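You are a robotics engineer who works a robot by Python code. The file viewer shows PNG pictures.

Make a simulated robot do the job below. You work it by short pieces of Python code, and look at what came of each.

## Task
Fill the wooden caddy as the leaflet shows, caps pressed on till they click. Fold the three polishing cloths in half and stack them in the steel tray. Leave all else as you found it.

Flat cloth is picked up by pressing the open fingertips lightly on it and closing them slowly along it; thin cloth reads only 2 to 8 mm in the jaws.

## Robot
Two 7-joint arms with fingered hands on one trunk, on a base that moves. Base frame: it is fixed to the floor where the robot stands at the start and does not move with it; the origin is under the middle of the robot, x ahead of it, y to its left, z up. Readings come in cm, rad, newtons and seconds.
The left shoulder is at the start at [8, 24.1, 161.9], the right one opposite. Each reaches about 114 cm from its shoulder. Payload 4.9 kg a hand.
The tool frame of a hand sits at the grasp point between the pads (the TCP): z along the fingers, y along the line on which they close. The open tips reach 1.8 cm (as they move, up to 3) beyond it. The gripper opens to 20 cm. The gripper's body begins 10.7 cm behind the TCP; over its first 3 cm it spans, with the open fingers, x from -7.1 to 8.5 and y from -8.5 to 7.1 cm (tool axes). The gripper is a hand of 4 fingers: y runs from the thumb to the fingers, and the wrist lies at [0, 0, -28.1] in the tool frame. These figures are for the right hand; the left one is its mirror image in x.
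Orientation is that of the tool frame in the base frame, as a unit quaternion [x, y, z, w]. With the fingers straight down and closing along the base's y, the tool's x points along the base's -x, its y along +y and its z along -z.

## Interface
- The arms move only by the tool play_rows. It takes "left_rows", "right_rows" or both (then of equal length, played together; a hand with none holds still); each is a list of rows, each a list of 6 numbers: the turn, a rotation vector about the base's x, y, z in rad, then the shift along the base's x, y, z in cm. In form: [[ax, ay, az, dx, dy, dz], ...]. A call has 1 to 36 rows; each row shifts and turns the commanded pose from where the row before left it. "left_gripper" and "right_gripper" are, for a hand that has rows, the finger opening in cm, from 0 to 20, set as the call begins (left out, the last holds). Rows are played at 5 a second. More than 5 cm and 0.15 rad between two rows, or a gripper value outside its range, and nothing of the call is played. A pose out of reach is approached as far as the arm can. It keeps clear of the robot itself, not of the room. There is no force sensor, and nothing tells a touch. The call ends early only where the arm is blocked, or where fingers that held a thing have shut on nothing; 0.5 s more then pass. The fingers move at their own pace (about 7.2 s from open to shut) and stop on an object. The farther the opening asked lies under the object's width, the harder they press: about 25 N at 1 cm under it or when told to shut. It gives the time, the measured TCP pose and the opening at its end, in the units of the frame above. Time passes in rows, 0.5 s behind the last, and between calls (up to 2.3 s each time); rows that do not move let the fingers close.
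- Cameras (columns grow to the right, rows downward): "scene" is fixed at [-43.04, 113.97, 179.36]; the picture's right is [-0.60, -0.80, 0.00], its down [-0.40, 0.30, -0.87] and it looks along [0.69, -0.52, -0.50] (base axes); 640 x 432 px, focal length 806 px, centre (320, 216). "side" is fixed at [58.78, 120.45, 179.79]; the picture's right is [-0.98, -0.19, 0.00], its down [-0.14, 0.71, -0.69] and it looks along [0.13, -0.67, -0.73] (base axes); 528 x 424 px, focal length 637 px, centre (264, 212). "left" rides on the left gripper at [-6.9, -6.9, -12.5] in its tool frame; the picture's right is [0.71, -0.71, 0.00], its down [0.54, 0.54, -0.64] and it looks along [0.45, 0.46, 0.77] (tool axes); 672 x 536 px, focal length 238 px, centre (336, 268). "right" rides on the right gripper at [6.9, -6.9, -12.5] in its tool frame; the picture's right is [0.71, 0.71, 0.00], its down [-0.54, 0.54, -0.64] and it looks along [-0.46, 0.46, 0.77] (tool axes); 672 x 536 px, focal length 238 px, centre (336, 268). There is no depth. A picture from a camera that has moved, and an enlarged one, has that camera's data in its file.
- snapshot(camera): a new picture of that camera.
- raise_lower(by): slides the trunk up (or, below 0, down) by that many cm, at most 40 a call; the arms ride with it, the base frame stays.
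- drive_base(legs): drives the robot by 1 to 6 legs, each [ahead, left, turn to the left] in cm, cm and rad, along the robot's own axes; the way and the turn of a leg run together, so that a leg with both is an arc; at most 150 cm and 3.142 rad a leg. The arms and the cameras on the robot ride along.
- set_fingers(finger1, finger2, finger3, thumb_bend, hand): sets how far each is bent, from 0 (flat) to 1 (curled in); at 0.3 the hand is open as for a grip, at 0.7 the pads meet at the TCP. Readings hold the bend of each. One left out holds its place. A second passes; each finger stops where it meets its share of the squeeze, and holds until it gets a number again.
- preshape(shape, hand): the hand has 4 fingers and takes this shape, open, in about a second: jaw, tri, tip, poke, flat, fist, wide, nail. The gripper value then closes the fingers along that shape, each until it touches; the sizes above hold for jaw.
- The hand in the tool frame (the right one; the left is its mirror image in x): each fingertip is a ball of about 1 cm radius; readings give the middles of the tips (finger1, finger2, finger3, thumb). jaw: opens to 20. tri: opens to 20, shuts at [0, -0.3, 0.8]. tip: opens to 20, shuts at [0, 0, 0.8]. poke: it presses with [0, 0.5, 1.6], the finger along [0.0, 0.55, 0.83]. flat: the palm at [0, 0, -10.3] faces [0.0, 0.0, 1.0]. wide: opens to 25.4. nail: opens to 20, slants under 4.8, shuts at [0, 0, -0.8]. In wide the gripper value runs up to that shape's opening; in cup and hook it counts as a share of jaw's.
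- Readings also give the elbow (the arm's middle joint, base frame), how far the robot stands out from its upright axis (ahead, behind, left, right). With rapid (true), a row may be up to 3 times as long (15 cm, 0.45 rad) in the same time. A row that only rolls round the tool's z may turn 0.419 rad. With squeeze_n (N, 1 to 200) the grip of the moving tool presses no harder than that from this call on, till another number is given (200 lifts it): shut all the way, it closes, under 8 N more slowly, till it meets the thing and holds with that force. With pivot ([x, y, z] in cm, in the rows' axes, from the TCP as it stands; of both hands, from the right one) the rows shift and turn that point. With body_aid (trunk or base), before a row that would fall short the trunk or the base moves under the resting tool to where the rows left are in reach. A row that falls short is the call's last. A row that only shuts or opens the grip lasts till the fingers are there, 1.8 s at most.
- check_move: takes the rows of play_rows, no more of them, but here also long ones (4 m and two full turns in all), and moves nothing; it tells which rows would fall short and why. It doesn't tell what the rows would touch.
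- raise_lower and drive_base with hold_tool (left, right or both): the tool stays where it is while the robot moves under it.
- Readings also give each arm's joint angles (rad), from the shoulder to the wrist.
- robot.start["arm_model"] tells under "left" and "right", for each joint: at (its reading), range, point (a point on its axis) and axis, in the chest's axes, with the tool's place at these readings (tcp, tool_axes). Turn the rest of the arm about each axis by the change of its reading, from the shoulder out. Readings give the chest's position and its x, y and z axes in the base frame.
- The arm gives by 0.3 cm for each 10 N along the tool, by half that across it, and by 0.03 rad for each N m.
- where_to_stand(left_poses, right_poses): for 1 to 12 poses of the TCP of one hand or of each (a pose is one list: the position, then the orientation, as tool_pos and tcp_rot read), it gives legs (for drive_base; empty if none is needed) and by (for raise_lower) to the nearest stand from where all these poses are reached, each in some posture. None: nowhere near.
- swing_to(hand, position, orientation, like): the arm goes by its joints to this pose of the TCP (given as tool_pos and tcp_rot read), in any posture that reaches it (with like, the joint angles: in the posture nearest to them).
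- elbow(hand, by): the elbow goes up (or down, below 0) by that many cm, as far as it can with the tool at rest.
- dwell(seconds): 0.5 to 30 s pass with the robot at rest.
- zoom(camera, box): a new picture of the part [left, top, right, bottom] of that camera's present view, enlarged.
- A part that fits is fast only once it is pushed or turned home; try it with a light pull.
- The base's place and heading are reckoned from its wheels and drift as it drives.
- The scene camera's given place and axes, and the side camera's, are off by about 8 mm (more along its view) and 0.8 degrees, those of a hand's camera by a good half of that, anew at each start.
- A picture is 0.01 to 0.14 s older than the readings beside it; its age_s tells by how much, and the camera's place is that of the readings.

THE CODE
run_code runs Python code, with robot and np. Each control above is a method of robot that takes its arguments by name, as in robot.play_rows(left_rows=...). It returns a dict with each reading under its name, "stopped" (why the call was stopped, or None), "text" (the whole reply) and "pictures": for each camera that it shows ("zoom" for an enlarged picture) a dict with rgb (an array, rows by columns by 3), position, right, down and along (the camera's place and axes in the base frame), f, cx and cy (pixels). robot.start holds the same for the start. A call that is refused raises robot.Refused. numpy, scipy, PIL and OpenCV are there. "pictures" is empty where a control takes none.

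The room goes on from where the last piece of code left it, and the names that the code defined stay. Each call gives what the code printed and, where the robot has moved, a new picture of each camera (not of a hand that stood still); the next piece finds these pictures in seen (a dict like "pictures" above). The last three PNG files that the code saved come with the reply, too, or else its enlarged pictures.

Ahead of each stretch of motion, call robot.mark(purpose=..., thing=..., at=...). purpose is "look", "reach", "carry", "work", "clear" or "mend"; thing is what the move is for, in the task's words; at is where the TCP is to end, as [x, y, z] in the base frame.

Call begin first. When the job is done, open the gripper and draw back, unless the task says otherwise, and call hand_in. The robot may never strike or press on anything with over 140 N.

Request:
begin()

```text
The code runs in /workdir/runs/start0.
time: 0.0
left_tool_pos: [62.31, 36.23, 105.73]
left_tcp_rot: [0.0, 1.0, 0.0, -0.001]
left_finger_gap: 19.99
left_shape: jaw
left_bend: [0.3, 0.3, 0.3, 0.3]
left_fingertips: [[-11.04, 0.01, 0.78], [0.06, 10.92, 0.78], [11.01, 0.03, 0.77], [0.01, -10.99, 0.79]]
left_joint angles: [-0.747, 0.817, 1.55, 1.742, -0.824, -1.702, 0.637]
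left_elbow: [34.8, 4.9, 131.4]
right_tool_pos: [65.21, -18.37, 106.8]
right_tcp_rot: [0.0, 1.0, 0.0, -0.001]
right_finger_gap: 19.99
right_shape: jaw
right_bend: [0.3, 0.3, 0.3, 0.3]
right_fingertips: [[10.92, -0.07, 0.77], [-0.03, 10.91, 0.79], [-10.96, 0.03, 0.78], [0.0, -10.98, 0.77]]
right_joint angles: [0.826, 0.86, -1.527, 1.705, 0.866, -1.688, -0.75]
right_elbow: [34.1, -46.3, 132.9]
trunk travel left (down, up): [-63.7, 20.3]
robot x, y, heading: [-0.29, -0.09, 0.003]
stands out: [77.0, 30.0, 48.0, 56.0]
chest position: [0.73, -0.14, 161.91]
chest axes: [[1.0, -0.0001, -0.0045], [0.0001, 1.0, 0.0009], [0.0045, -0.0009, 1.0]]
at 0 s; pictures: scene, right, left, side
```

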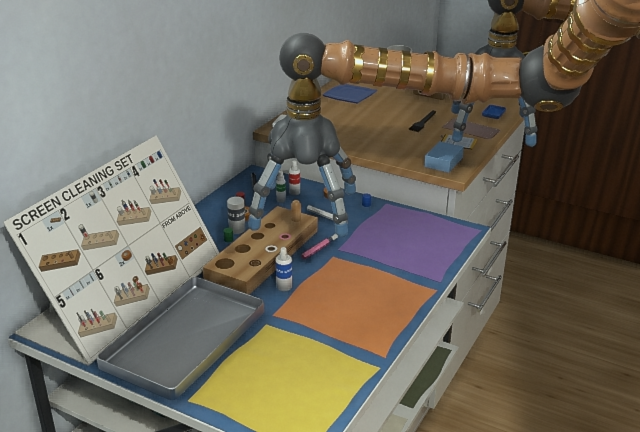

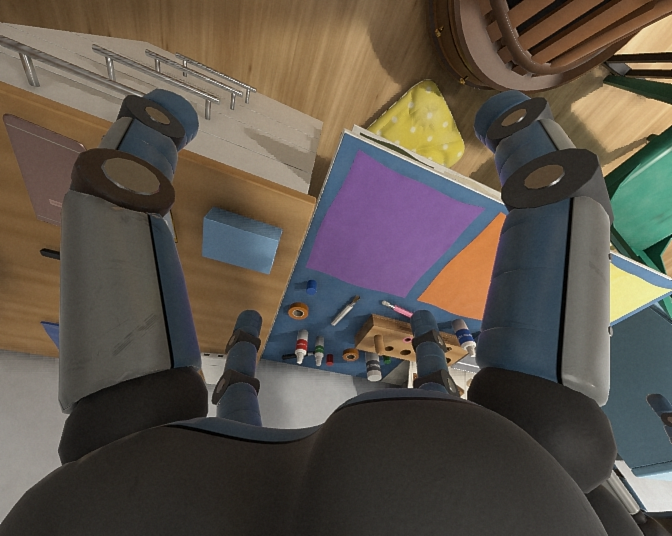

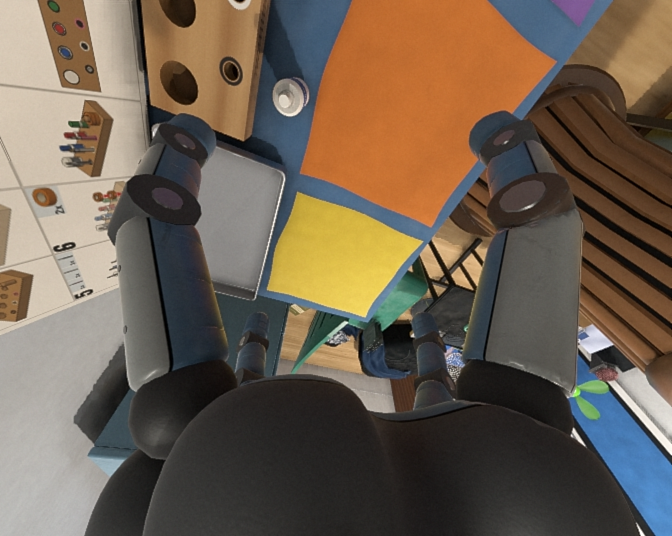

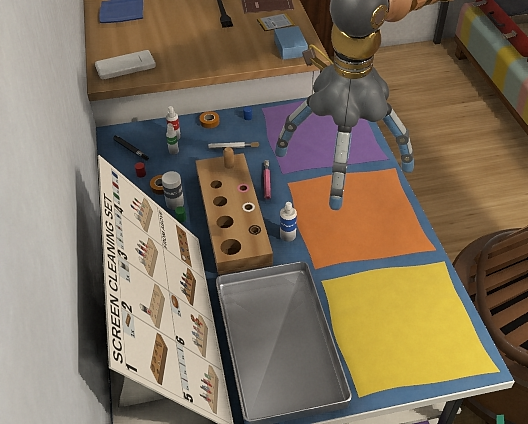

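```python
from PIL import Image
import pickle
print(robot.start.keys())
print(robot.start['arm_model'])
def save(p,name):
    Image.fromarray(np.asarray(p['rgb']).astype(np.uint8)).save(name)
z=robot.zoom(camera='scene',box=[0,125,220,365]); p=z['pictures']['zoom']; print({k:v for k,v in p.items() if k!='rgb'}, p['rgb'].shape); save(p,'z1.png')
z=robot.zoom(camera='side',box=[100,90,320,280]); p=z['pictures']['zoom']; save(p,'z2.png')
z=robot.zoom(camera='scene',box=[195,150,385,310]); p=z['pictures']['zoom']; save(p,'z3.png')
for k,v in robot.start['pictures'].items(): print(k,{a:b for a,b in v.items() if a!='rgb'})
```

```text
dict_keys(['stopped', 'text', 'time', 'left_tool_pos', 'left_tcp_rot', 'left_finger_gap', 'left_shape', 'left_bend', 'left_fingertips', 'left_joint angles', 'left_elbow', 'right_tool_pos', 'right_tcp_rot', 'right_finger_gap', 'right_shape', 'right_bend', 'right_fingertips', 'right_joint angles', 'right_elbow', 'trunk travel left (down, up)', 'robot x, y, heading', 'stands out', 'chest position', 'chest axes', 'pictures', 'arm_model'])
{'left': {'at': [-0.74735, 0.81664, 1.54933, 1.74254, -0.82327, -1.70187, 0.63705], 'range': [[-1.8675, 1.8675], [-1.15192, 2.16421], [-2.56563, 2.56563], [0.03491, 2.56563], [-2.86234, 2.86234], [-2.00713, 2.00713], [-3.00197, 3.00197]], 'point': [[7.21, 24.24, 11.06], [7.26, 24.23, 0.03], [14.48, 17.58, -9.12], [34.17, 5.04, -30.39], [44.62, 14.07, -31.38], [61.13, 36.45, -27.6], [61.19, 36.44, -34.6]], 'axis': [[-0.0045, 0.0009, 1.0], [-0.6797, -0.7335, -0.0025], [-0.5377, 0.496, 0.6818], [0.4841, -0.4804, 0.7313], [-0.5883, -0.7974, -0.1344], [0.8042, -0.5944, 0.0068], [-0.0077, 0.001, 1.0]], 'slides': [False, False, False, False, False, False, False], 'tcp': [61.35, 36.42, -55.67], 'tool_axes': [[-1.0, -0.0005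, -0.0077], [-0.0005, 1.0, -0.001], [0.0077, -0.001, -1.0]]}, 'right': {'at': [0.82502, 0.86115, -1.52751, 1.70449, 0.86586, -1.68826, -0.75136], 'range': [[-1.8675, 1.8675], [-1.15192, 2.16421], [-2.56563, 2.56563], [0.03491, 2.56563], [-2.86234, 2.86234], [-2.00713, 2.00713], [-3.00197, 3.00197]], 'point': [[7.21, -23.95, 11.1], [7.26, -23.96, 0.07], [14.21, -31.44, -8.63], [33.53, -46.18, -28.8], [45.02, -38.52, -29.83], [64.02, -18.15, -26.41], [64.08, -18.16, -33.41]], 'axis': [[0.0045, -0.0009, -1.0], [-0.7346, -0.6785, -0.0028], [0.5177, -0.5578, -0.6488], [0.4065, -0.5069, 0.7602], [0.6771, 0.7257, 0.1218], [0.7306, -0.6828, 0.0065], [0.0079, -0.0011, -1.0]], 'slides': [False, False, False, False, False, False, False], 'tcp': [64.25, -18.18, -54.48], 'tool_axes': [[-1.0, 0.0003, -0.0079], [0.0003, 1.0, -0.0011], [0.0079, -0.0011, -1.0]]}}
{'position': array([-43.04, 113.97, 179.36]), 'right': array([-0.6043, -0.7968,  0.    ]), 'down': array([-0.3982,  0.302 , -0.8662]), 'along': array([ 0.6901, -0.5234, -0.4998]), 'f': 1451.0, 'cx': 576.0, 'cy': 163.8, 'age_s': 0.059} (432, 640, 3)
scene {'position': array([-43.04, 113.97, 179.36]), 'right': array([-0.6043, -0.7968,  0.    ]), 'down': array([-0.3982,  0.302 , -0.8662]), 'along': array([ 0.6901, -0.5234, -0.4998]), 'f': 806.1, 'cx': 320.0, 'cy': 216.0, 'age_s': 0.059}
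right {'position': array([ 58.2 , -25.36, 119.35]), 'right': array([-0.7063,  0.7079,  0.0017]), 'down': array([0.543 , 0.5403, 0.6429]), 'along': array([ 0.4541,  0.455 , -0.766 ]), 'f': 237.9, 'cx': 336.0, 'cy': 268.0, 'age_s': 0.029}
left {'position': array([ 69.29,  29.35, 118.24]), 'right': array([-7.073e-01, -7.069e-01,  2.000e-04]), 'down': array([-0.5403,  0.5409,  0.6446]), 'along': array([-0.4557,  0.4559, -0.7645]), 'f': 237.9, 'cx': 336.0, 'cy': 268.0, 'age_s': 0.044}
side {'position': array([ 58.78, 120.45, 179.79]), 'right': array([-0.9811, -0.1937,  0.    ]), 'down': array([-0.1411,  0.7147, -0.6851]), 'along': array([ 0.1327, -0.6721, -0.7285]), 'f': 636.6, 'cx': 264.0, 'cy': 212.0, 'age_s': 0.054}
at 0 s; pictures: z1.png, z2.png, z3.png
```

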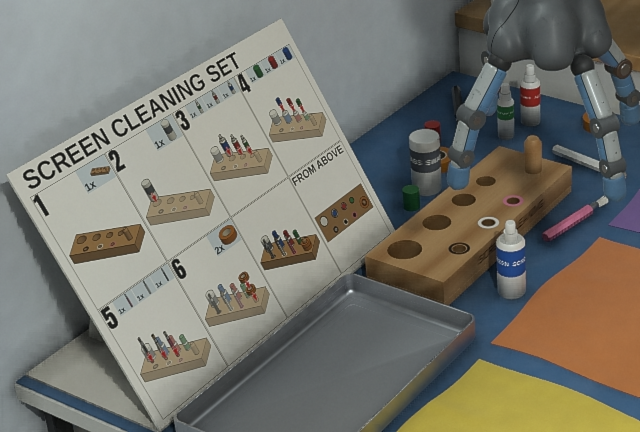

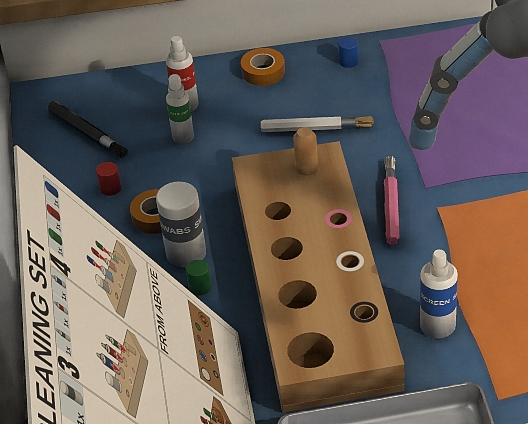

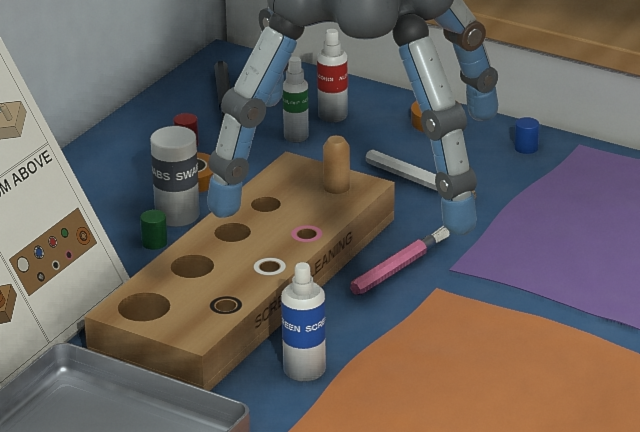

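```python
def zs(cam,box,name=None):
    p=robot.zoom(camera=cam,box=box)['pictures']['zoom']
    if name: save(p,name)
    return p
a=zs('scene',[40,170,150,245],'z1.png')
b=zs('scene',[100,135,210,210],'z2.png')
c=zs('scene',[40,250,160,340],'z3.png')
```

```text
at 0 s; pictures: z1.png, z2.png, z3.png
```

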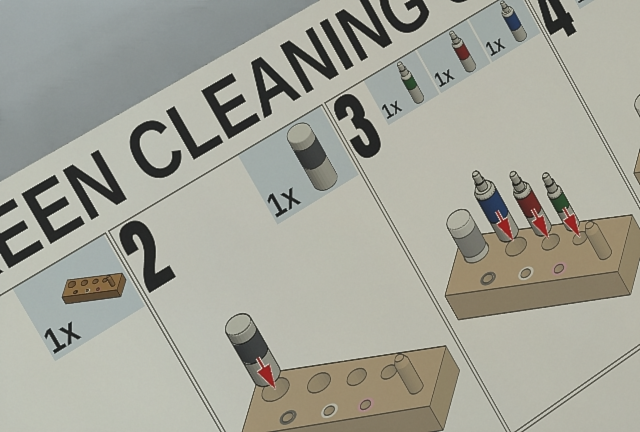

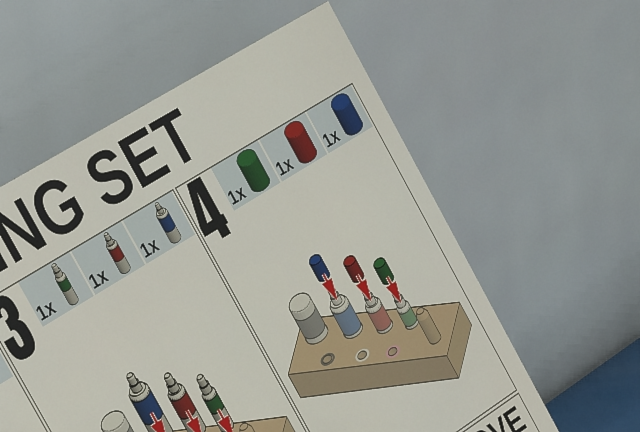

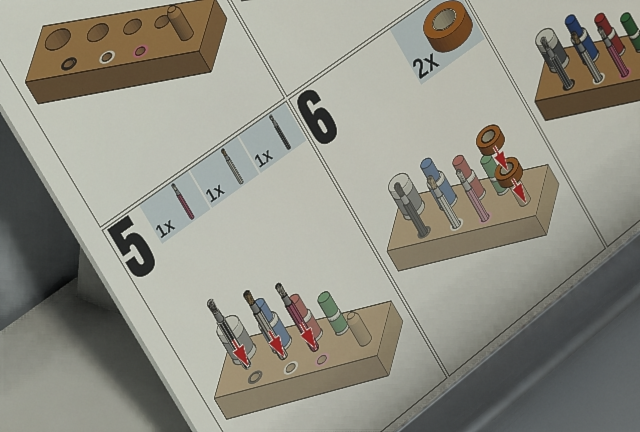

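```python
a=zs('scene',[130,210,220,285],'z1.png')
b=zs('scene',[70,300,130,345],'z2.png')
c=zs('left',[20,0,140,180],'z3.png')
```

```text
at 0 s; pictures: z1.png, z2.png, z3.png
```

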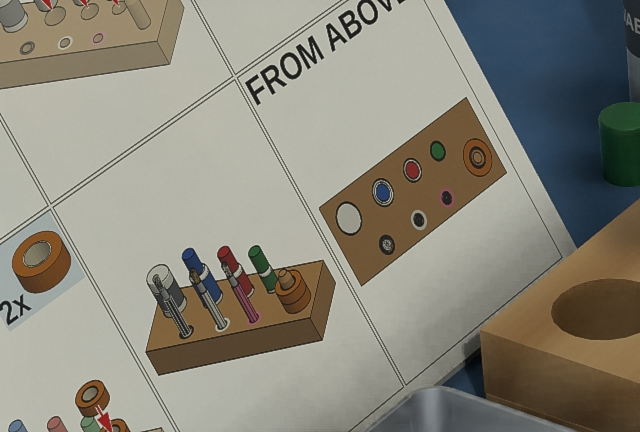

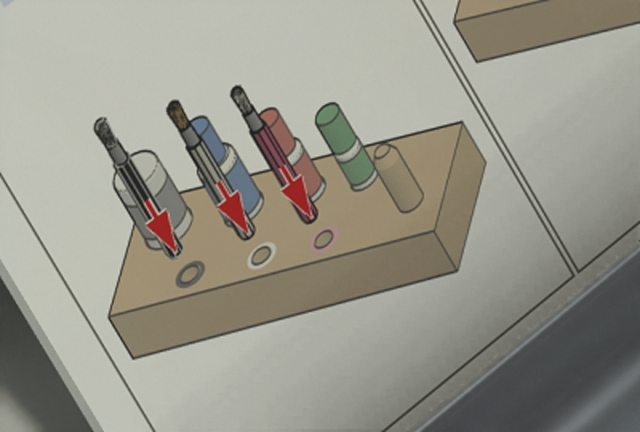

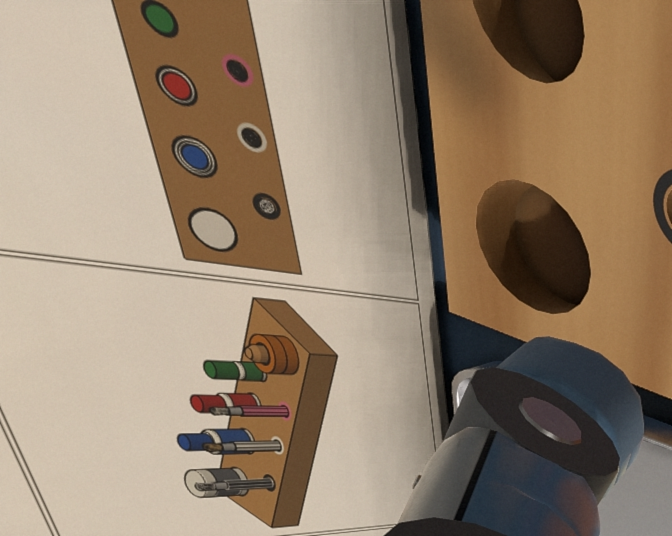

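```python
a=zs('side',[105,100,195,175],'z1.png')
b=zs('side',[190,100,290,180],'z2.png')
c=zs('side',[140,160,240,240],'z3.png')
```

```text
at 0 s; pictures: z1.png, z2.png, z3.png
```

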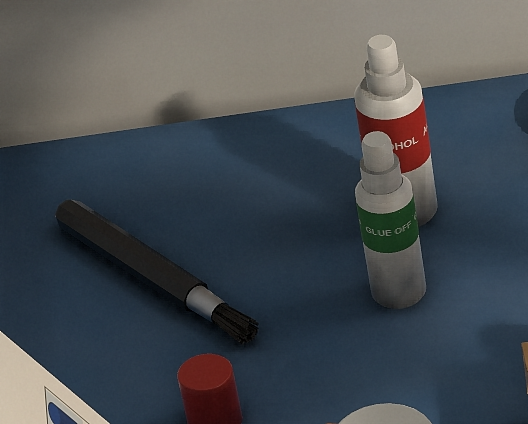

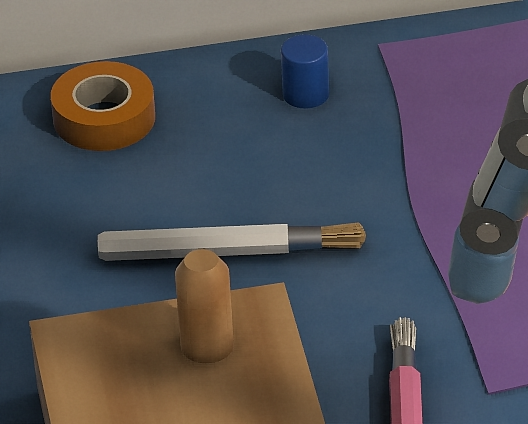

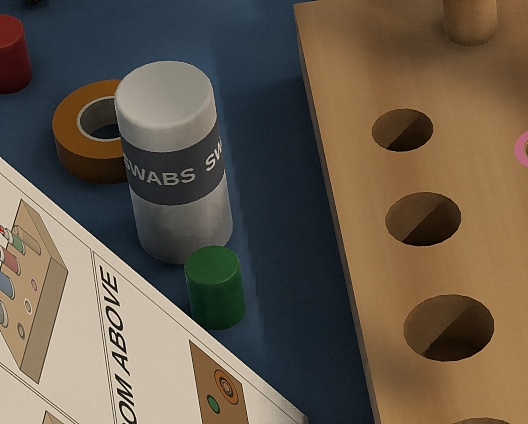

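```python
import cv2
from scipy.spatial.transform import Rotation as Rot
from scipy.optimize import least_squares
np.set_printoptions(precision=2,suppress=True,linewidth=160)
def ray(p,u,v):
    d=np.array(p['along'])+np.array(p['right'])*(u-p['cx'])/p['f']+np.array(p['down'])*(v-p['cy'])/p['f']
    return np.array(p['position'],float),d/np.linalg.norm(d)
def onz(p,u,v,z):
    o,d=ray(p,u,v); return o+d*(z-o[2])/d[2]
def proj(p,X):
    X=np.asarray(X,float)-np.array(p['position'])
    w=X@np.array(p['along'])
    return np.stack([p['cx']+p['f']*(X@np.array(p['right']))/w,p['cy']+p['f']*(X@np.array(p['down']))/w],-1)
def tri(*obs):
    A=np.zeros((3,3));b=np.zeros(3);rs=[]
    for p,u,v in obs:
        o,d=ray(p,u,v);M=np.eye(3)-np.outer(d,d);A+=M;b+=M@o;rs.append((o,M))
    X=np.linalg.solve(A,b)
    return X,[round(float(np.linalg.norm(M@(X-o))),2) for o,M in rs]
P={}
P['sc_cad']=zs('scene',[200,190,335,295],'z1.png')
P['si_cad']=zs('side',[175,140,305,280],'z2.png')
P['r_cad']=zs('right',[270,270,420,390],'z3.png')
for k in P: print(k,P[k]['f'],P[k]['cx'],P[k]['cy'])
```

```text
sc_cad 3316.6 536.0 107.0
si_cad 1928.0 336.7 218.1
r_cad 1062.5 295.8 -8.9
at 0 s; pictures: z1.png, z2.png, z3.png
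```

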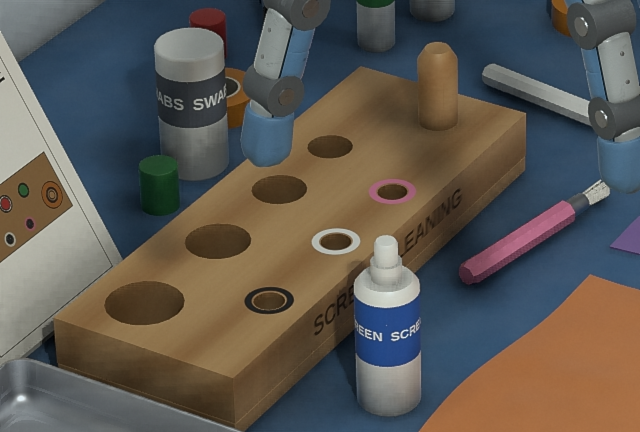

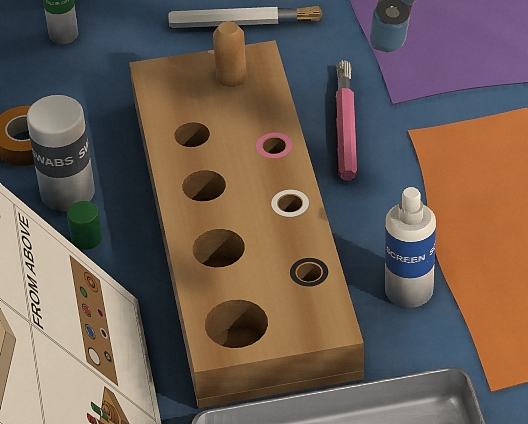

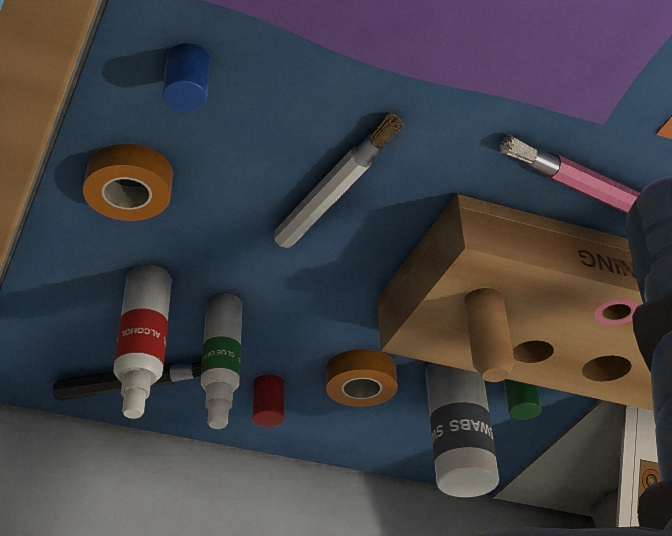

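```python
P['l_cad']=zs('left',[130,0,330,160],'z1.png')
P['si_hand']=zs('side',[260,60,430,220],'z2.png')
P['sc_hand']=zs('scene',[230,130,380,240],'z3.png')
S0=robot.start['pictures']
print(tri((P['sc_cad'],145,303),(P['si_cad'],236,324)))
print(tri((P['sc_cad'],218,241),(P['si_cad'],218,248)))
print(tri((P['sc_cad'],279,189),(P['si_cad'],204,186),(P['r_cad'],606,368)))
print(tri((P['sc_cad'],330,146),(P['si_cad'],192,134),(P['r_cad'],533,351)))
print(tri((P['sc_cad'],392,191),(P['si_cad'],274,145),(P['r_cad'],616,312)))
print(tri((P['sc_cad'],438,47),(P['si_cad'],229,27),(P['r_cad'],495,374)))
```

```text
(array([80.03, 45.34, 87.43]), [0.03, 0.03])
(array([82.62, 39.35, 87.51]), [0.04, 0.04])
(array([87.  , 31.4 , 84.57]), [1.5, 1.29, 0.86])
(array([89.04, 26.6 , 84.6 ]), [1.54, 1.28, 0.86])
(array([83.08, 26.63, 84.64]), [1.48, 1.27, 0.86])
(array([87.7 , 20.12, 89.31]), [1.53, 1.29, 0.85])
at 0 s; pictures: z1.png, z2.png, z3.png
```

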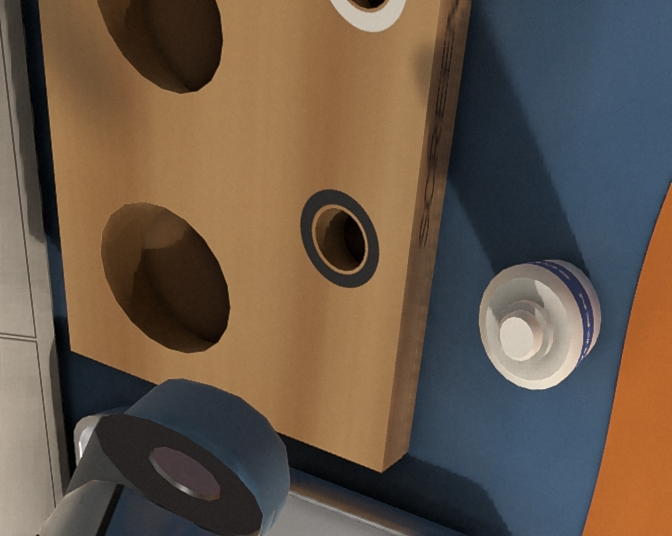

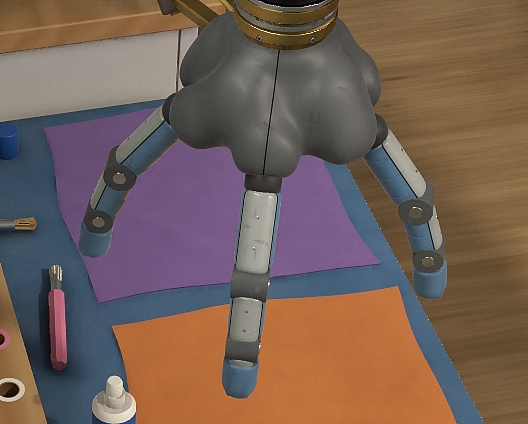

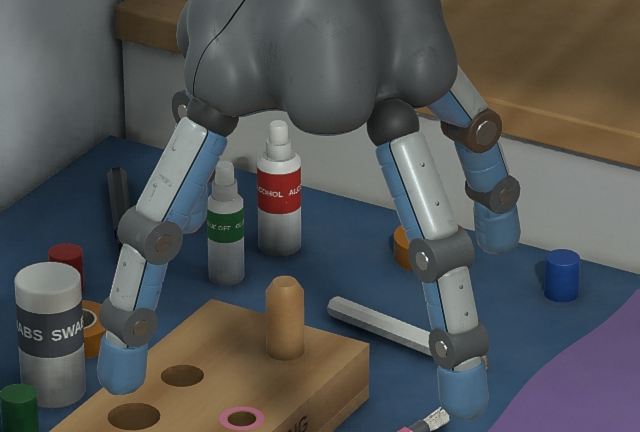

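```python
P['sc_cl1']=zs('scene',[260,190,500,360],'z1.png')
P['sc_cl2']=zs('scene',[80,260,400,432],'z2.png')
P['si_cl2']=zs('side',[205,240,520,424],'z3.png')
```

```text
at 0 s; pictures: z1.png, z2.png, z3.png
```

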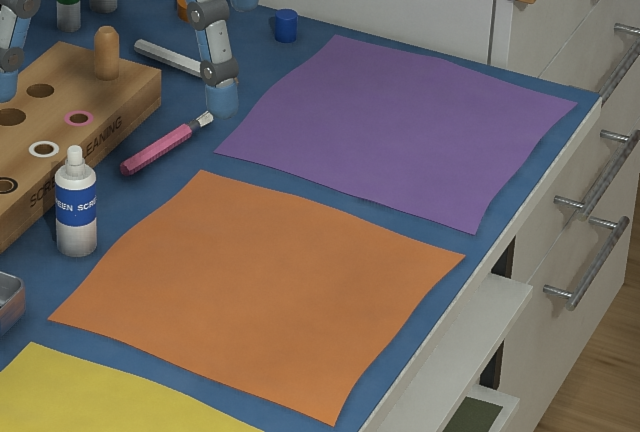

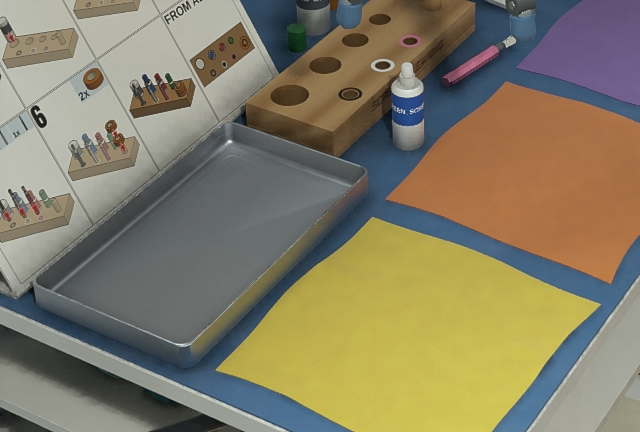

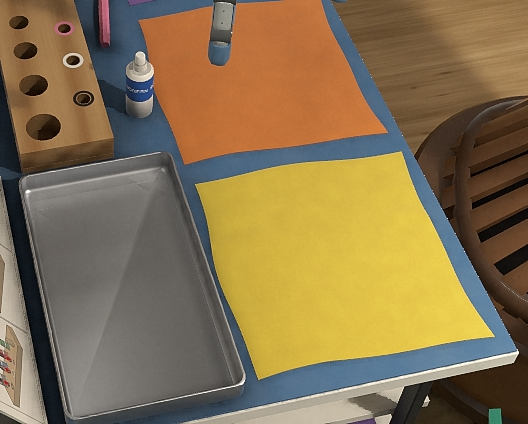

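```python
P['si_cl1']=zs('side',[240,90,460,275],'z1.png')
P['r_cl']=zs('right',[270,120,530,330],'z2.png')
P['l_cl']=zs('left',[210,140,450,330],'z3.png')
```

```text
at 0 s; pictures: z1.png, z2.png, z3.png
```

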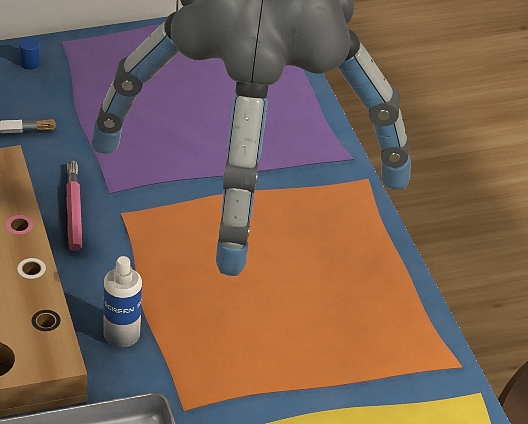

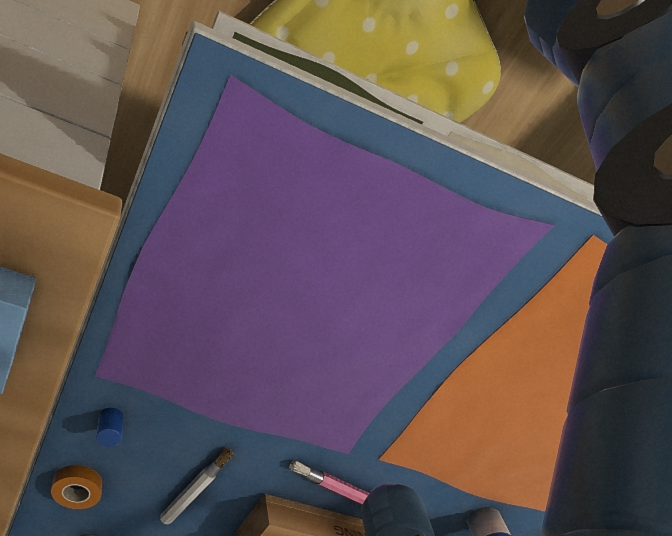

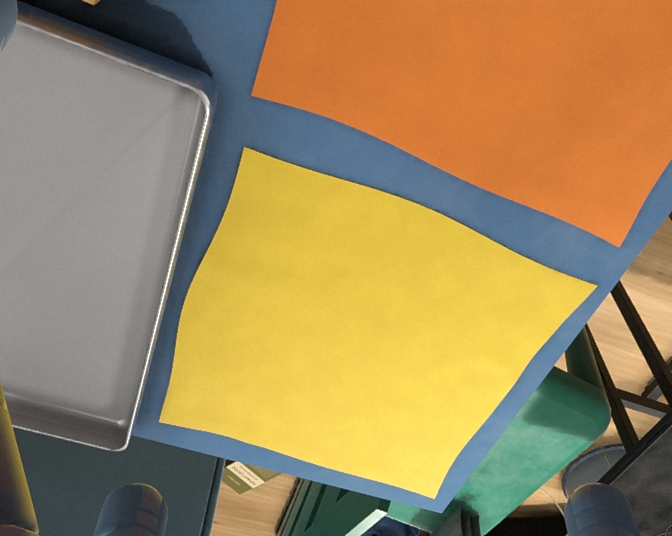

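```python
P['l0']=S0['left'];P['r0']=S0['right'];P['sc0']=S0['scene'];P['si0']=S0['side']
def camof(k):
    return {'sc':'scene','si':'side'}.get(k[:2]) or ('left' if k[0]=='l' else 'right')
OBS={
'H1':[('sc_cad',145,303),('si_cad',236,324),('l_cad',166,277)],
'H2':[('sc_cad',218,241),('si_cad',218,248)],
'H3':[('sc_cad',279,189),('si_cad',204,186),('r_cad',606,368)],
'H4':[('sc_cad',330,146),('si_cad',192,134),('r_cad',533,351)],
'Rp':[('sc_cad',392,191),('si_cad',274,145),('r_cad',616,312)],
'Rw':[('sc_cad',336,241),('si_cad',290,203)],
'Rk':[('sc_cad',269,300),('si_cad',309,272),('l_cad',340,239)],
'peg':[('sc_cad',438,47),('si_cad',229,27),('r_cad',495,374)],
'cA':[('sc_cad',56,319),('si_cad',195,372),('l_cad',70,350)],
'cB':[('sc_cad',236,376),('si_cad',364,343),('l_cad',384,472)],
'cC':[('sc_cad',526,113),('si_cad',276,41),('r_cad',465,249)],
'cD':[('sc_cad',361,67),('si_cad',131,62),('r_cad',381,349)],
'btop':[('sc_cad',385,240),('si_cad',411,193),('l_cad',518,338)],
'PFR':[('sc_cl1',336,35),('si_cl1',63,42),('r_cl',96,376)],
'PNR':[('sc_cl1',578,103),('r_cl',230,75)],
'PFL':[('sc_cl1',214,152),('si_cl1',109,191),('r_cl',348,454)],
'PNL':[('sc_cl1',475,235),('si_cl1',354,159),('r_cl',555,226)],
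'OFR':[('sc_cl1',201,170),('si_cl1',121,213),('r_cl',380,459)],
'ONR':[('sc_cl1',465,255),('si_cl1',369,180),('r_cl',593,235),('l0',557,62)],
'OFL':[('sc_cl1',48,319),('si_cl1',185,410),('l_cl',252,96)],
'ONL':[('sc_cl1',334,426),('si_cl1',462,367),('l_cl',620,247)],
'YFR':[('sc_cl2',373,217),('si_cl2',195,184),('l_cl',244,147)],
'YNR':[('sc_cl2',600,305),('si_cl2',402,152),('l_cl',597,286)],
'YFL':[('sc_cl2',216,370),('si_cl2',259,379),('l_cl',160,422)],
'YNL':[('si_cl2',494,336),('l_cl',435,498)],
}
KNOWN=[((73.35,36.24,104.95),'si_hand',95,241,0.25),((62.25,47.15,104.95),'si_hand',240,381,0.25),((51.3,36.26,104.96),'si_hand',430,282,0.25),
((62.25,47.15,104.95),'sc_hand',122,372,0.25),((51.3,36.26,104.96),'sc_hand',463,395,0.25),((62.3,25.24,104.94),'sc_hand',498,232,0.25)]
CAMS=['scene','side','left','right']
CORR={c:np.zeros(6) for c in CAMS}
def fix(p,cam,c=None):
    c=CORR[cam] if c is None else c
    R=np.stack([p['right'],p['down'],p['along']],1).astype(float)
    u,_,vt=np.linalg.svd(R);R=u@vt
    R2=R@Rot.from_rotvec(c[3:]).as_matrix()
    q=dict(p);q['position']=np.array(p['position'])+R@c[:3];q['right'],q['down'],q['along']=R2.T
    return q
def F(k): return fix(P[k],camof(k))
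GROUPS={'table':['PFR','PNR','PFL','PNL','OFR','ONR','OFL','ONL','YFR','YNR','YFL','YNL'],'cad':['H1','H2','H3','H4','Rp','Rw','Rk','cA','cB','cC','cD']}
PT={}
def BA(verbose=True):
    names=list(OBS)
    x0=np.concatenate([CORR[c] for c in CAMS]+[PT[n] if n in PT else tri(*[(F(k),u,v) for k,u,v in OBS[n]])[0] for n in names]+[[81,85]])
    def res(x,det=False):
        cs={c:x[6*i:6*i+6] for i,c in enumerate(CAMS)}
        pts={n:x[24+3*i:27+3*i] for i,n in enumerate(names)}
        cache={}
        def G(k):
            if k not in cache: cache[k]=fix(P[k],camof(k),cs[camof(k)])
            return cache[k]
        r=[];D=[]
        for n in names:
            for k,u,v in OBS[n]:
                p=G(k);e=proj(p,pts[n])-[u,v]
                dist=np.linalg.norm(pts[n]-p['position'])
                s=np.hypot(1.0,0.03*p['f']/dist)
                r+=list(e/s);D.append((n,k,e))
        for X,k,u,v,s in KNOWN:
            p=G(k);e=proj(p,X)-[u,v];dist=np.linalg.norm(np.array(X)-p['position'])
            r+=list(e/(s*p['f']/dist));D.append(('known',k,e))
        for c in CAMS:
            s=1 if c in('scene','side') else 0.55
            r+=list(cs[c][:3]/(np.array([0.6,0.6,1.0])*s))+list(cs[c][3:]/(0.011*s))
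        for j,g in enumerate(GROUPS):
            for n in GROUPS[g]: r.append((pts[n][2]-x[-2+j])/(0.06 if j==0 else 0.02))
        return D if det else np.array(r)
    s=least_squares(res,x0,loss='soft_l1',f_scale=2,x_scale='jac')
    x=s.x
    for i,c in enumerate(CAMS): CORR[c]=x[6*i:6*i+6].copy()
    cov=np.linalg.pinv(s.jac.T@s.jac);sd=np.sqrt(np.diag(cov))
    for i,n in enumerate(names):
        PT[n]=x[24+3*i:27+3*i].copy()
        if verbose: print(n,PT[n],sd[24+3*i:27+3*i])
    print('planes',x[-2:],sd[-2:],'cost',s.cost)
    for c in CAMS: print(c,CORR[c][:3],np.degrees(CORR[c][3:]))
    for n,k,e in res(x,True):
        if np.linalg.norm(e)>2.5: print('res',n,k,e)
BA()
```

```text
H1 [82.03 42.62 84.22] [0.17 0.18 0.18]
H2 [84.74 36.45 84.23] [0.19 0.19 0.18]
H3 [87.13 30.96 84.23] [0.19 0.19 0.18]
H4 [89.18 26.19 84.23] [0.2  0.2  0.18]
Rp [83.23 26.19 84.23] [0.18 0.19 0.18]
Rw [80.91 31.48 84.23] [0.18 0.18 0.18]
Rk [78.29 37.47 84.23] [0.16 0.17 0.18]
peg [87.82 19.68 88.95] [0.19 0.2  0.18]
cA [83.62 47.07 84.23] [0.18 0.18 0.18]
cB [73.55 42.64 84.23] [0.15 0.17 0.18]
cC [85.55 15.28 84.23] [0.19 0.2  0.18]
cD [95.54 19.61 84.22] [0.22 0.21 0.18]
btop [72.05 34.43 89.95] [0.15 0.16 0.17]
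PFR [85.78 -6.53 80.41] [0.23 0.26 0.19]
PNR [ 62.54 -15.99  80.4 ] [0.19 0.26 0.19]
PFL [76.42 16.3  80.42] [0.18 0.2  0.19]
PNL [53.02  7.01 80.44] [0.17 0.21 0.19]
OFR [74.73 19.09 80.42] [0.18 0.2  0.19]
ONR [51.42  9.67 80.4 ] [0.17 0.2  0.19]
OFL [65.2  42.05 80.42] [0.15 0.17 0.19]
ONL [41.88 32.61 80.41] [0.16 0.17 0.19]
YFR [63.66 44.7  80.41] [0.15 0.17 0.19]
YNR [40.24 35.37 80.39] [0.17 0.18 0.19]
YFL [54.03 67.66 80.41] [0.18 0.22 0.19]
YNL [30.74 58.21 80.42] [0.22 0.22 0.19]
planes [80.41 84.23] [0.18 0.18] cost 16.162194570985815
scene [0.1  0.1  0.13] [-0.29  0.43 -0.04]
side [ 0.19 -0.19  0.14] [ 0.   -0.63  0.28]
left [-0.37 -0.28 -0.91] [ 0.15 -0.18  0.16]
right [0.13 0.01 0.25] [-0.29  0.04 -0.12]
res known sc_hand [ 3.4  -1.37]
at 0 s; pictures: none, as the robot has not moved
```

```python
P['sc_a']=zs('scene',[205,185,295,250],'z1.png')
P['si_a']=zs('side',[125,150,213,230],'z2.png')
P['r_a']=zs('right',[280,320,392,390],'z3.png')
```

```text
at 0 s; pictures: z1.png, z2.png, z3.png
```

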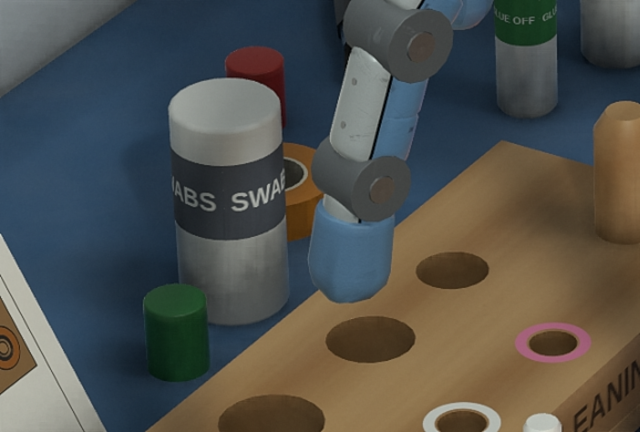

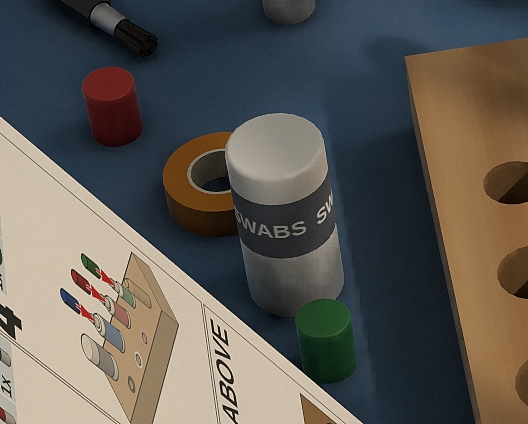

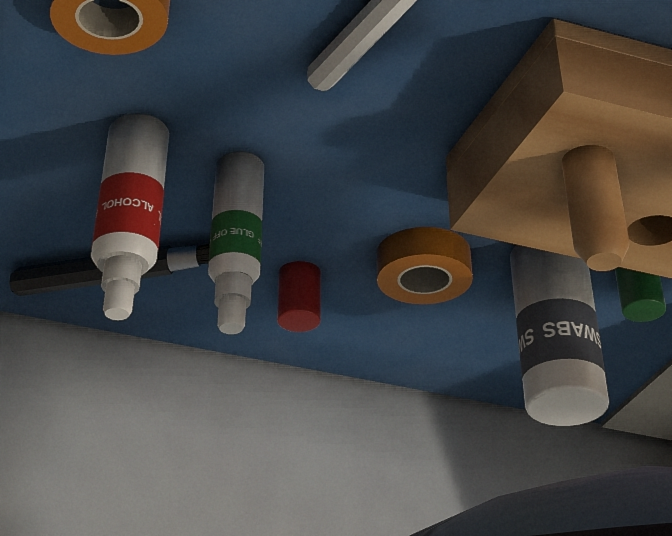

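```python
P['sc_b']=zs('scene',[245,150,345,215],'z1.png')
P['si_b']=zs('side',[105,95,200,170],'z2.png')
P['si_c']=zs('side',[190,100,290,180],'z3.png')
```

```text
at 0 s; pictures: z1.png, z2.png, z3.png
```

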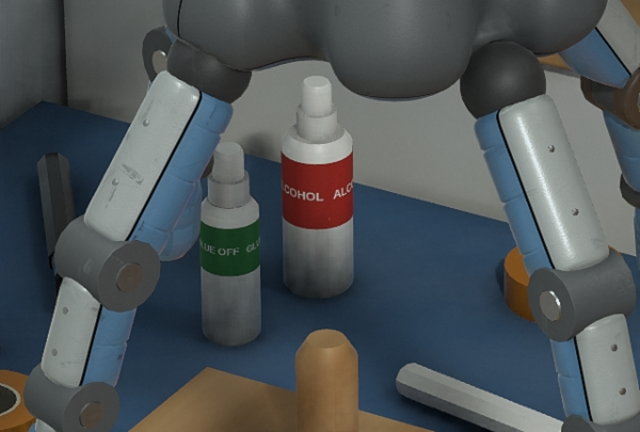

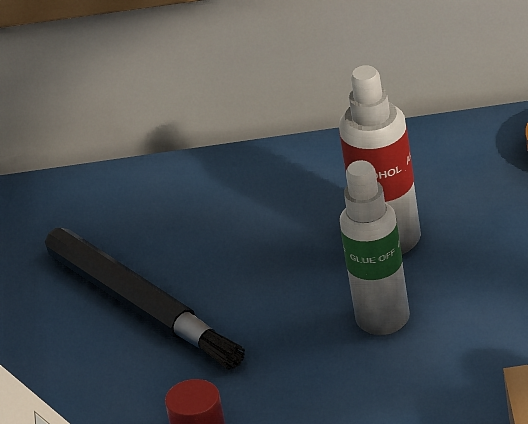

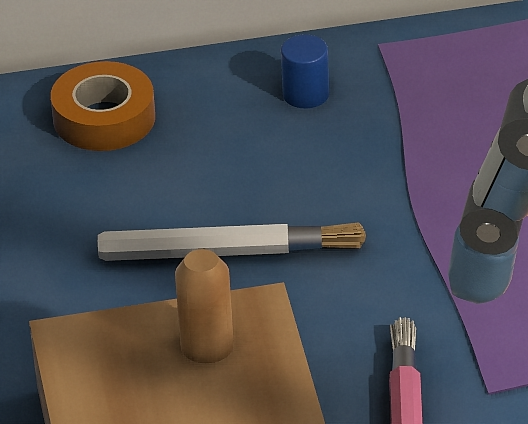

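```python
OBS.update({
'jar':[('sc_a',224,103),('si_a',275,147),('r_a',566,405)],
'gcap':[('sc_a',175,299),('si_a',324,318),('r_a',645,310)],
'rcap':[('sc_a',255,60),('si_a',109,83),('r_a',299,320)],
'tapeA':[('si_a',213,170),('r_a',425,279)],
'tapeB':[('si_c',102,93),('r_cad',127,192)],
'bcap':[('si_c',304,50),('r_cad',185,95),('sc_hand',562,259)],
'rtop':[('sc_b',315,81),('si_b',365,74),('r_a',118,314)],
'gtop':[('sc_b',228,147),('si_b',360,168),('r_a',231,328)],
'w_end':[('si_c',100,246),('r_a',317,80),('sc_b',404,378)],
'w_tip':[('si_c',364,235),('r_cad',397,119)],
'w_neck':[('si_c',288,238),('r_cad',362,156)],
'p_tip':[('si_c',403,321),('r_cad',503,143),('sc_cad',606,187)],
'p_end':[('si_cad',347,175),('sc_cad',466,274)],
'k_end':[('si_b',53,240),('r_a',13,282),('sc_b',53,162)],
'k_neck':[('si_b',182,321),('r_a',168,260)],
})
BA(False)
for n in list(OBS)[25:]: print(n,PT[n])
def wid(k,n,px): 
    p=F(k); X=PT[n] if isinstance(n,str) else np.array(n)
    return px*((X-p['position'])@p['along'])/p['f']
print('jar',wid('sc_a','jar',112),wid('si_a','jar',101))
print('gcap',wid('sc_a','gcap',64),wid('si_a','gcap',57),'rcap',wid('sc_a','rcap',60),wid('si_a','rcap',54),'bcap',wid('si_c','bcap',47))
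print('red',wid('sc_b','rtop',73),'green',wid('sc_b','gtop',60),'blue',wid('sc_cad','btop',66))
print('neck',wid('sc_b','rtop',42),wid('sc_b','gtop',42),'nozzle',wid('sc_b','rtop',30))
print('tape',wid('si_c','tapeB',104),wid('si_c','tapeB',55),'peg',wid('si_c','peg',54),wid('sc_b','peg',62))
print('holes',wid('sc_cad','H1',80),wid('sc_cad','H2',67),wid('sc_a','H3',89),wid('sc_a','H4',73),wid('sc_a','Rp',48))
print('brush',wid('si_c','w_neck',30),wid('si_c','p_tip',31))
```

```text
planes [80.42 84.23] [0.18 0.17] cost 27.020384270719738
scene [0.05 0.09 0.23] [-0.29  0.45 -0.06]
side [ 0.22 -0.28  0.12] [-0.04 -0.64  0.36]
left [-0.37 -0.28 -0.9 ] [ 0.14 -0.21  0.18]
right [0.06 0.02 0.3 ] [-0.29  0.13 -0.07]
res tapeA si_a [1.89 1.73]
res tapeA r_a [-2.17  1.87]
res known sc_hand [ 3.56 -1.45]
jar [97.75 29.79 88.14]
gcap [95.11 33.77 82.94]
rcap [108.05  22.21  82.91]
tapeA [102.46  25.44  81.75]
tapeB [97.49  1.08 81.67]
bcap [88.57 -2.38 82.77]
rtop [104.3    8.3   89.22]
gtop [103.02  13.38  88.43]
w_end [95.15 10.8  80.93]
w_tip [83.62  7.86 80.9 ]
w_neck [86.91  8.71 80.91]
p_tip [80.77 13.23 80.95]
p_end [78.23 24.93 80.96]
k_end [118.36  11.67  80.9 ]
k_neck [111.03  15.86  80.98]
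jar 3.897216353150347 3.980456096635603
gcap 2.211584297641156 2.258928265354822 rcap 2.240935215544365 2.2940894731208497 bcap 2.196858891537051
red 2.8539971867607696 green 2.308988923514941 blue 3.293307719207752
neck 1.6420257786842785 1.6162922464604588 nozzle 1.172875556203056
tape 4.8538176673376014 2.5669228048420005 peg 2.212596533300405 2.2179475186731747
holes 4.121818472304132 3.5552185182395513 2.9986309291104196 2.5129685759764033 1.6158943066649907
brush 1.345887471660282 1.3544730266647937
at 0 s; pictures: none, as the robot has not moved
```

```python
P['r_floor']=zs('right',[300,0,672,297],'z1.png')
P['l_floor']=zs('left',[330,30,672,450],'z2.png')
P['sc_floor']=zs('scene',[330,180,640,432],'z3.png')
for u,v in [(365,125),(425,80),(465,150),(440,168)]: print('yellow',onz(F('r0'),u,v,3))
for u,v in [(433,0),(440,45),(470,85),(530,92),(590,75),(640,30)]: print('round',onz(F('r0'),u,v,20),onz(F('r0'),u,v,5))
print('table corners',onz(F('r_cl'),196,33,80.3),onz(F('l_cl'),443,513,80.3),onz(F('si_cl2'),519,351,80.3), onz(F('si0'),96,126,80.3),onz(F('sc0'),9,338,80.3))
```

```text
yellow [62.79 -2.82  3.  ]
yellow [36.75  1.99  3.  ]
yellow [37.22 36.54  3.  ]
yellow [49.18 35.69  3.  ]
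round [ 28.93 -15.84  20.  ] [ 24.48 -14.43   5.  ]
round [32.19 -6.11 20.  ] [28.24 -3.23  5.  ]
round [30.04  9.69 20.  ] [25.77 14.96  5.  ]
round [16.58 25.76 20.  ] [10.26 33.47  5.  ]
round [ 1.3  34.73 20.  ] [-7.32 43.79  5.  ]
round [-11.45  32.82  20.  ] [-22.01  41.6    5.  ]
table corners [ 62.47 -18.97  80.3 ] [28.39 59.27 80.3 ] [28.35 59.46 80.3 ] [124.78   7.76  80.3 ] [90.2  86.49 80.3 ]
at 0 s; pictures: z1.png, z2.png, z3.png
```

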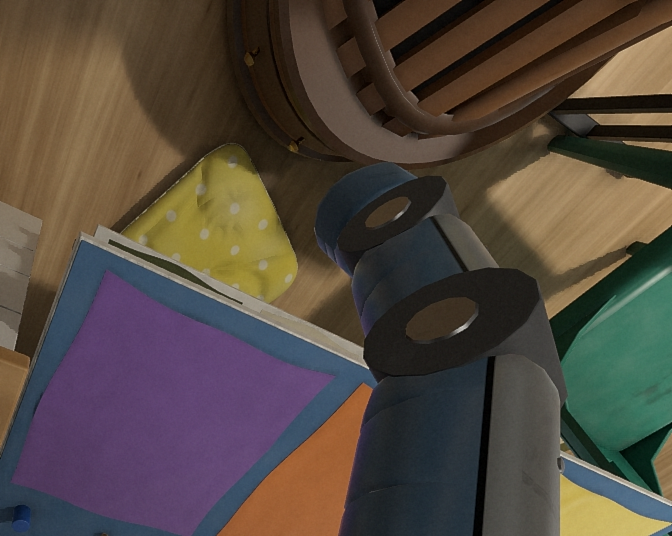

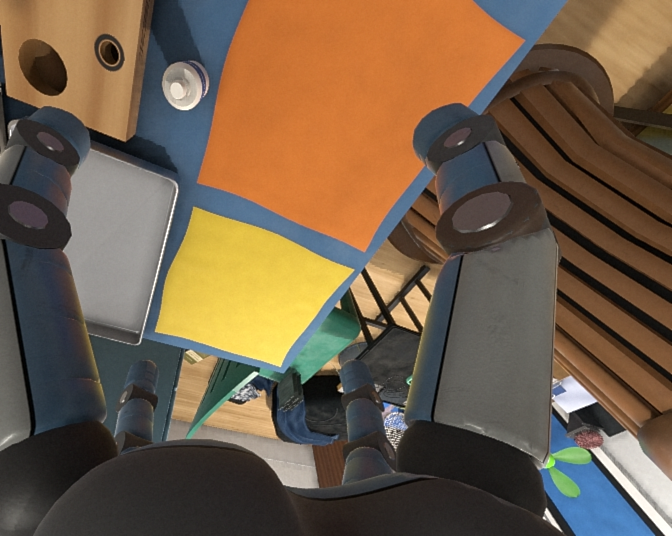

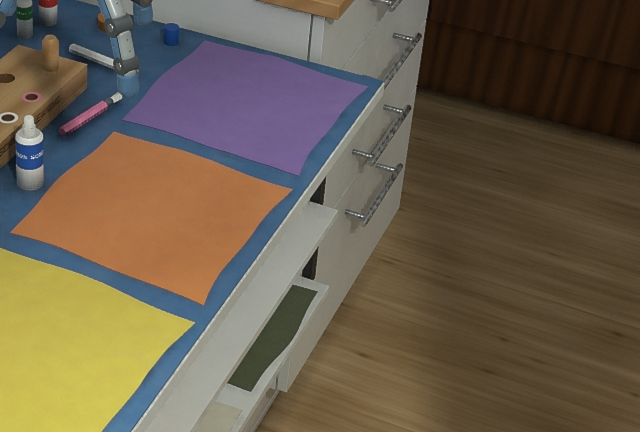

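```python
ea=np.array([np.cos(np.radians(23.5)),np.sin(np.radians(23.5)),0]);eb=np.array([-ea[1],ea[0],0]);ez=np.array([0,0,1.])
def ab(X): X=np.asarray(X,float);return np.array([X@ea,X@eb,X[2]])
def W(a,b,z): return a*ea+b*eb+z*ez
P['sc_leaf']=zs('scene',[0,110,330,380],'z1.png')
P['si_leaf']=zs('side',[0,0,528,424],'z2.png')
P['r_chest']=zs('right',[0,0,400,400],'z3.png')
for n in PT: print(n,ab(PT[n]))
```

```text
H1 [92.22  6.38 84.22]
H2 [92.25 -0.36 84.23]
H3 [92.24 -6.34 84.23]
H4 [ 92.22 -11.54  84.24]
Rp [86.76 -9.16 84.24]
Rw [86.75 -3.39 84.23]
Rk [86.74  3.14 84.24]
peg [ 88.37 -16.97  88.95]
cA [95.45  9.82 84.23]
cB [84.46  9.77 84.24]
cC [ 84.54 -20.08  84.24]
cD [ 95.42 -20.11  84.23]
btop [79.8   2.85 89.95]
PFR [ 76.05 -40.16  80.41]
PNR [ 50.99 -39.59  80.4 ]
PFL [ 76.58 -15.5   80.43]
PNL [ 51.43 -14.68  80.45]
OFR [ 76.14 -12.27  80.43]
ONR [ 51.03 -11.6   80.41]
OFL [76.57 12.57 80.43]
ONL [51.42 13.23 80.42]
YFR [76.22 15.62 80.41]
YNR [51.02 16.41 80.4 ]
YFL [76.55 40.5  80.41]
YNL [51.43 41.15 80.42]
jar [101.53 -11.66  88.14]
gcap [100.69  -6.95  82.94]
rcap [107.94 -22.71  82.91]
tapeA [104.11 -17.53  81.75]
tapeB [ 89.84 -37.88  81.67]
bcap [ 80.27 -37.5   82.77]
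rtop [ 98.95 -33.98  89.22]
gtop [ 99.81 -28.81  88.43]
w_end [ 91.57 -28.03  80.93]
w_tip [ 79.82 -26.13  80.9 ]
w_neck [ 83.18 -26.67  80.91]
p_tip [ 79.35 -20.07  80.95]
p_end [81.68 -8.33 80.96]
k_end [113.19 -36.49  80.9 ]
k_neck [108.15 -29.73  80.98]
at 0 s; pictures: z1.png, z2.png, z3.png
```

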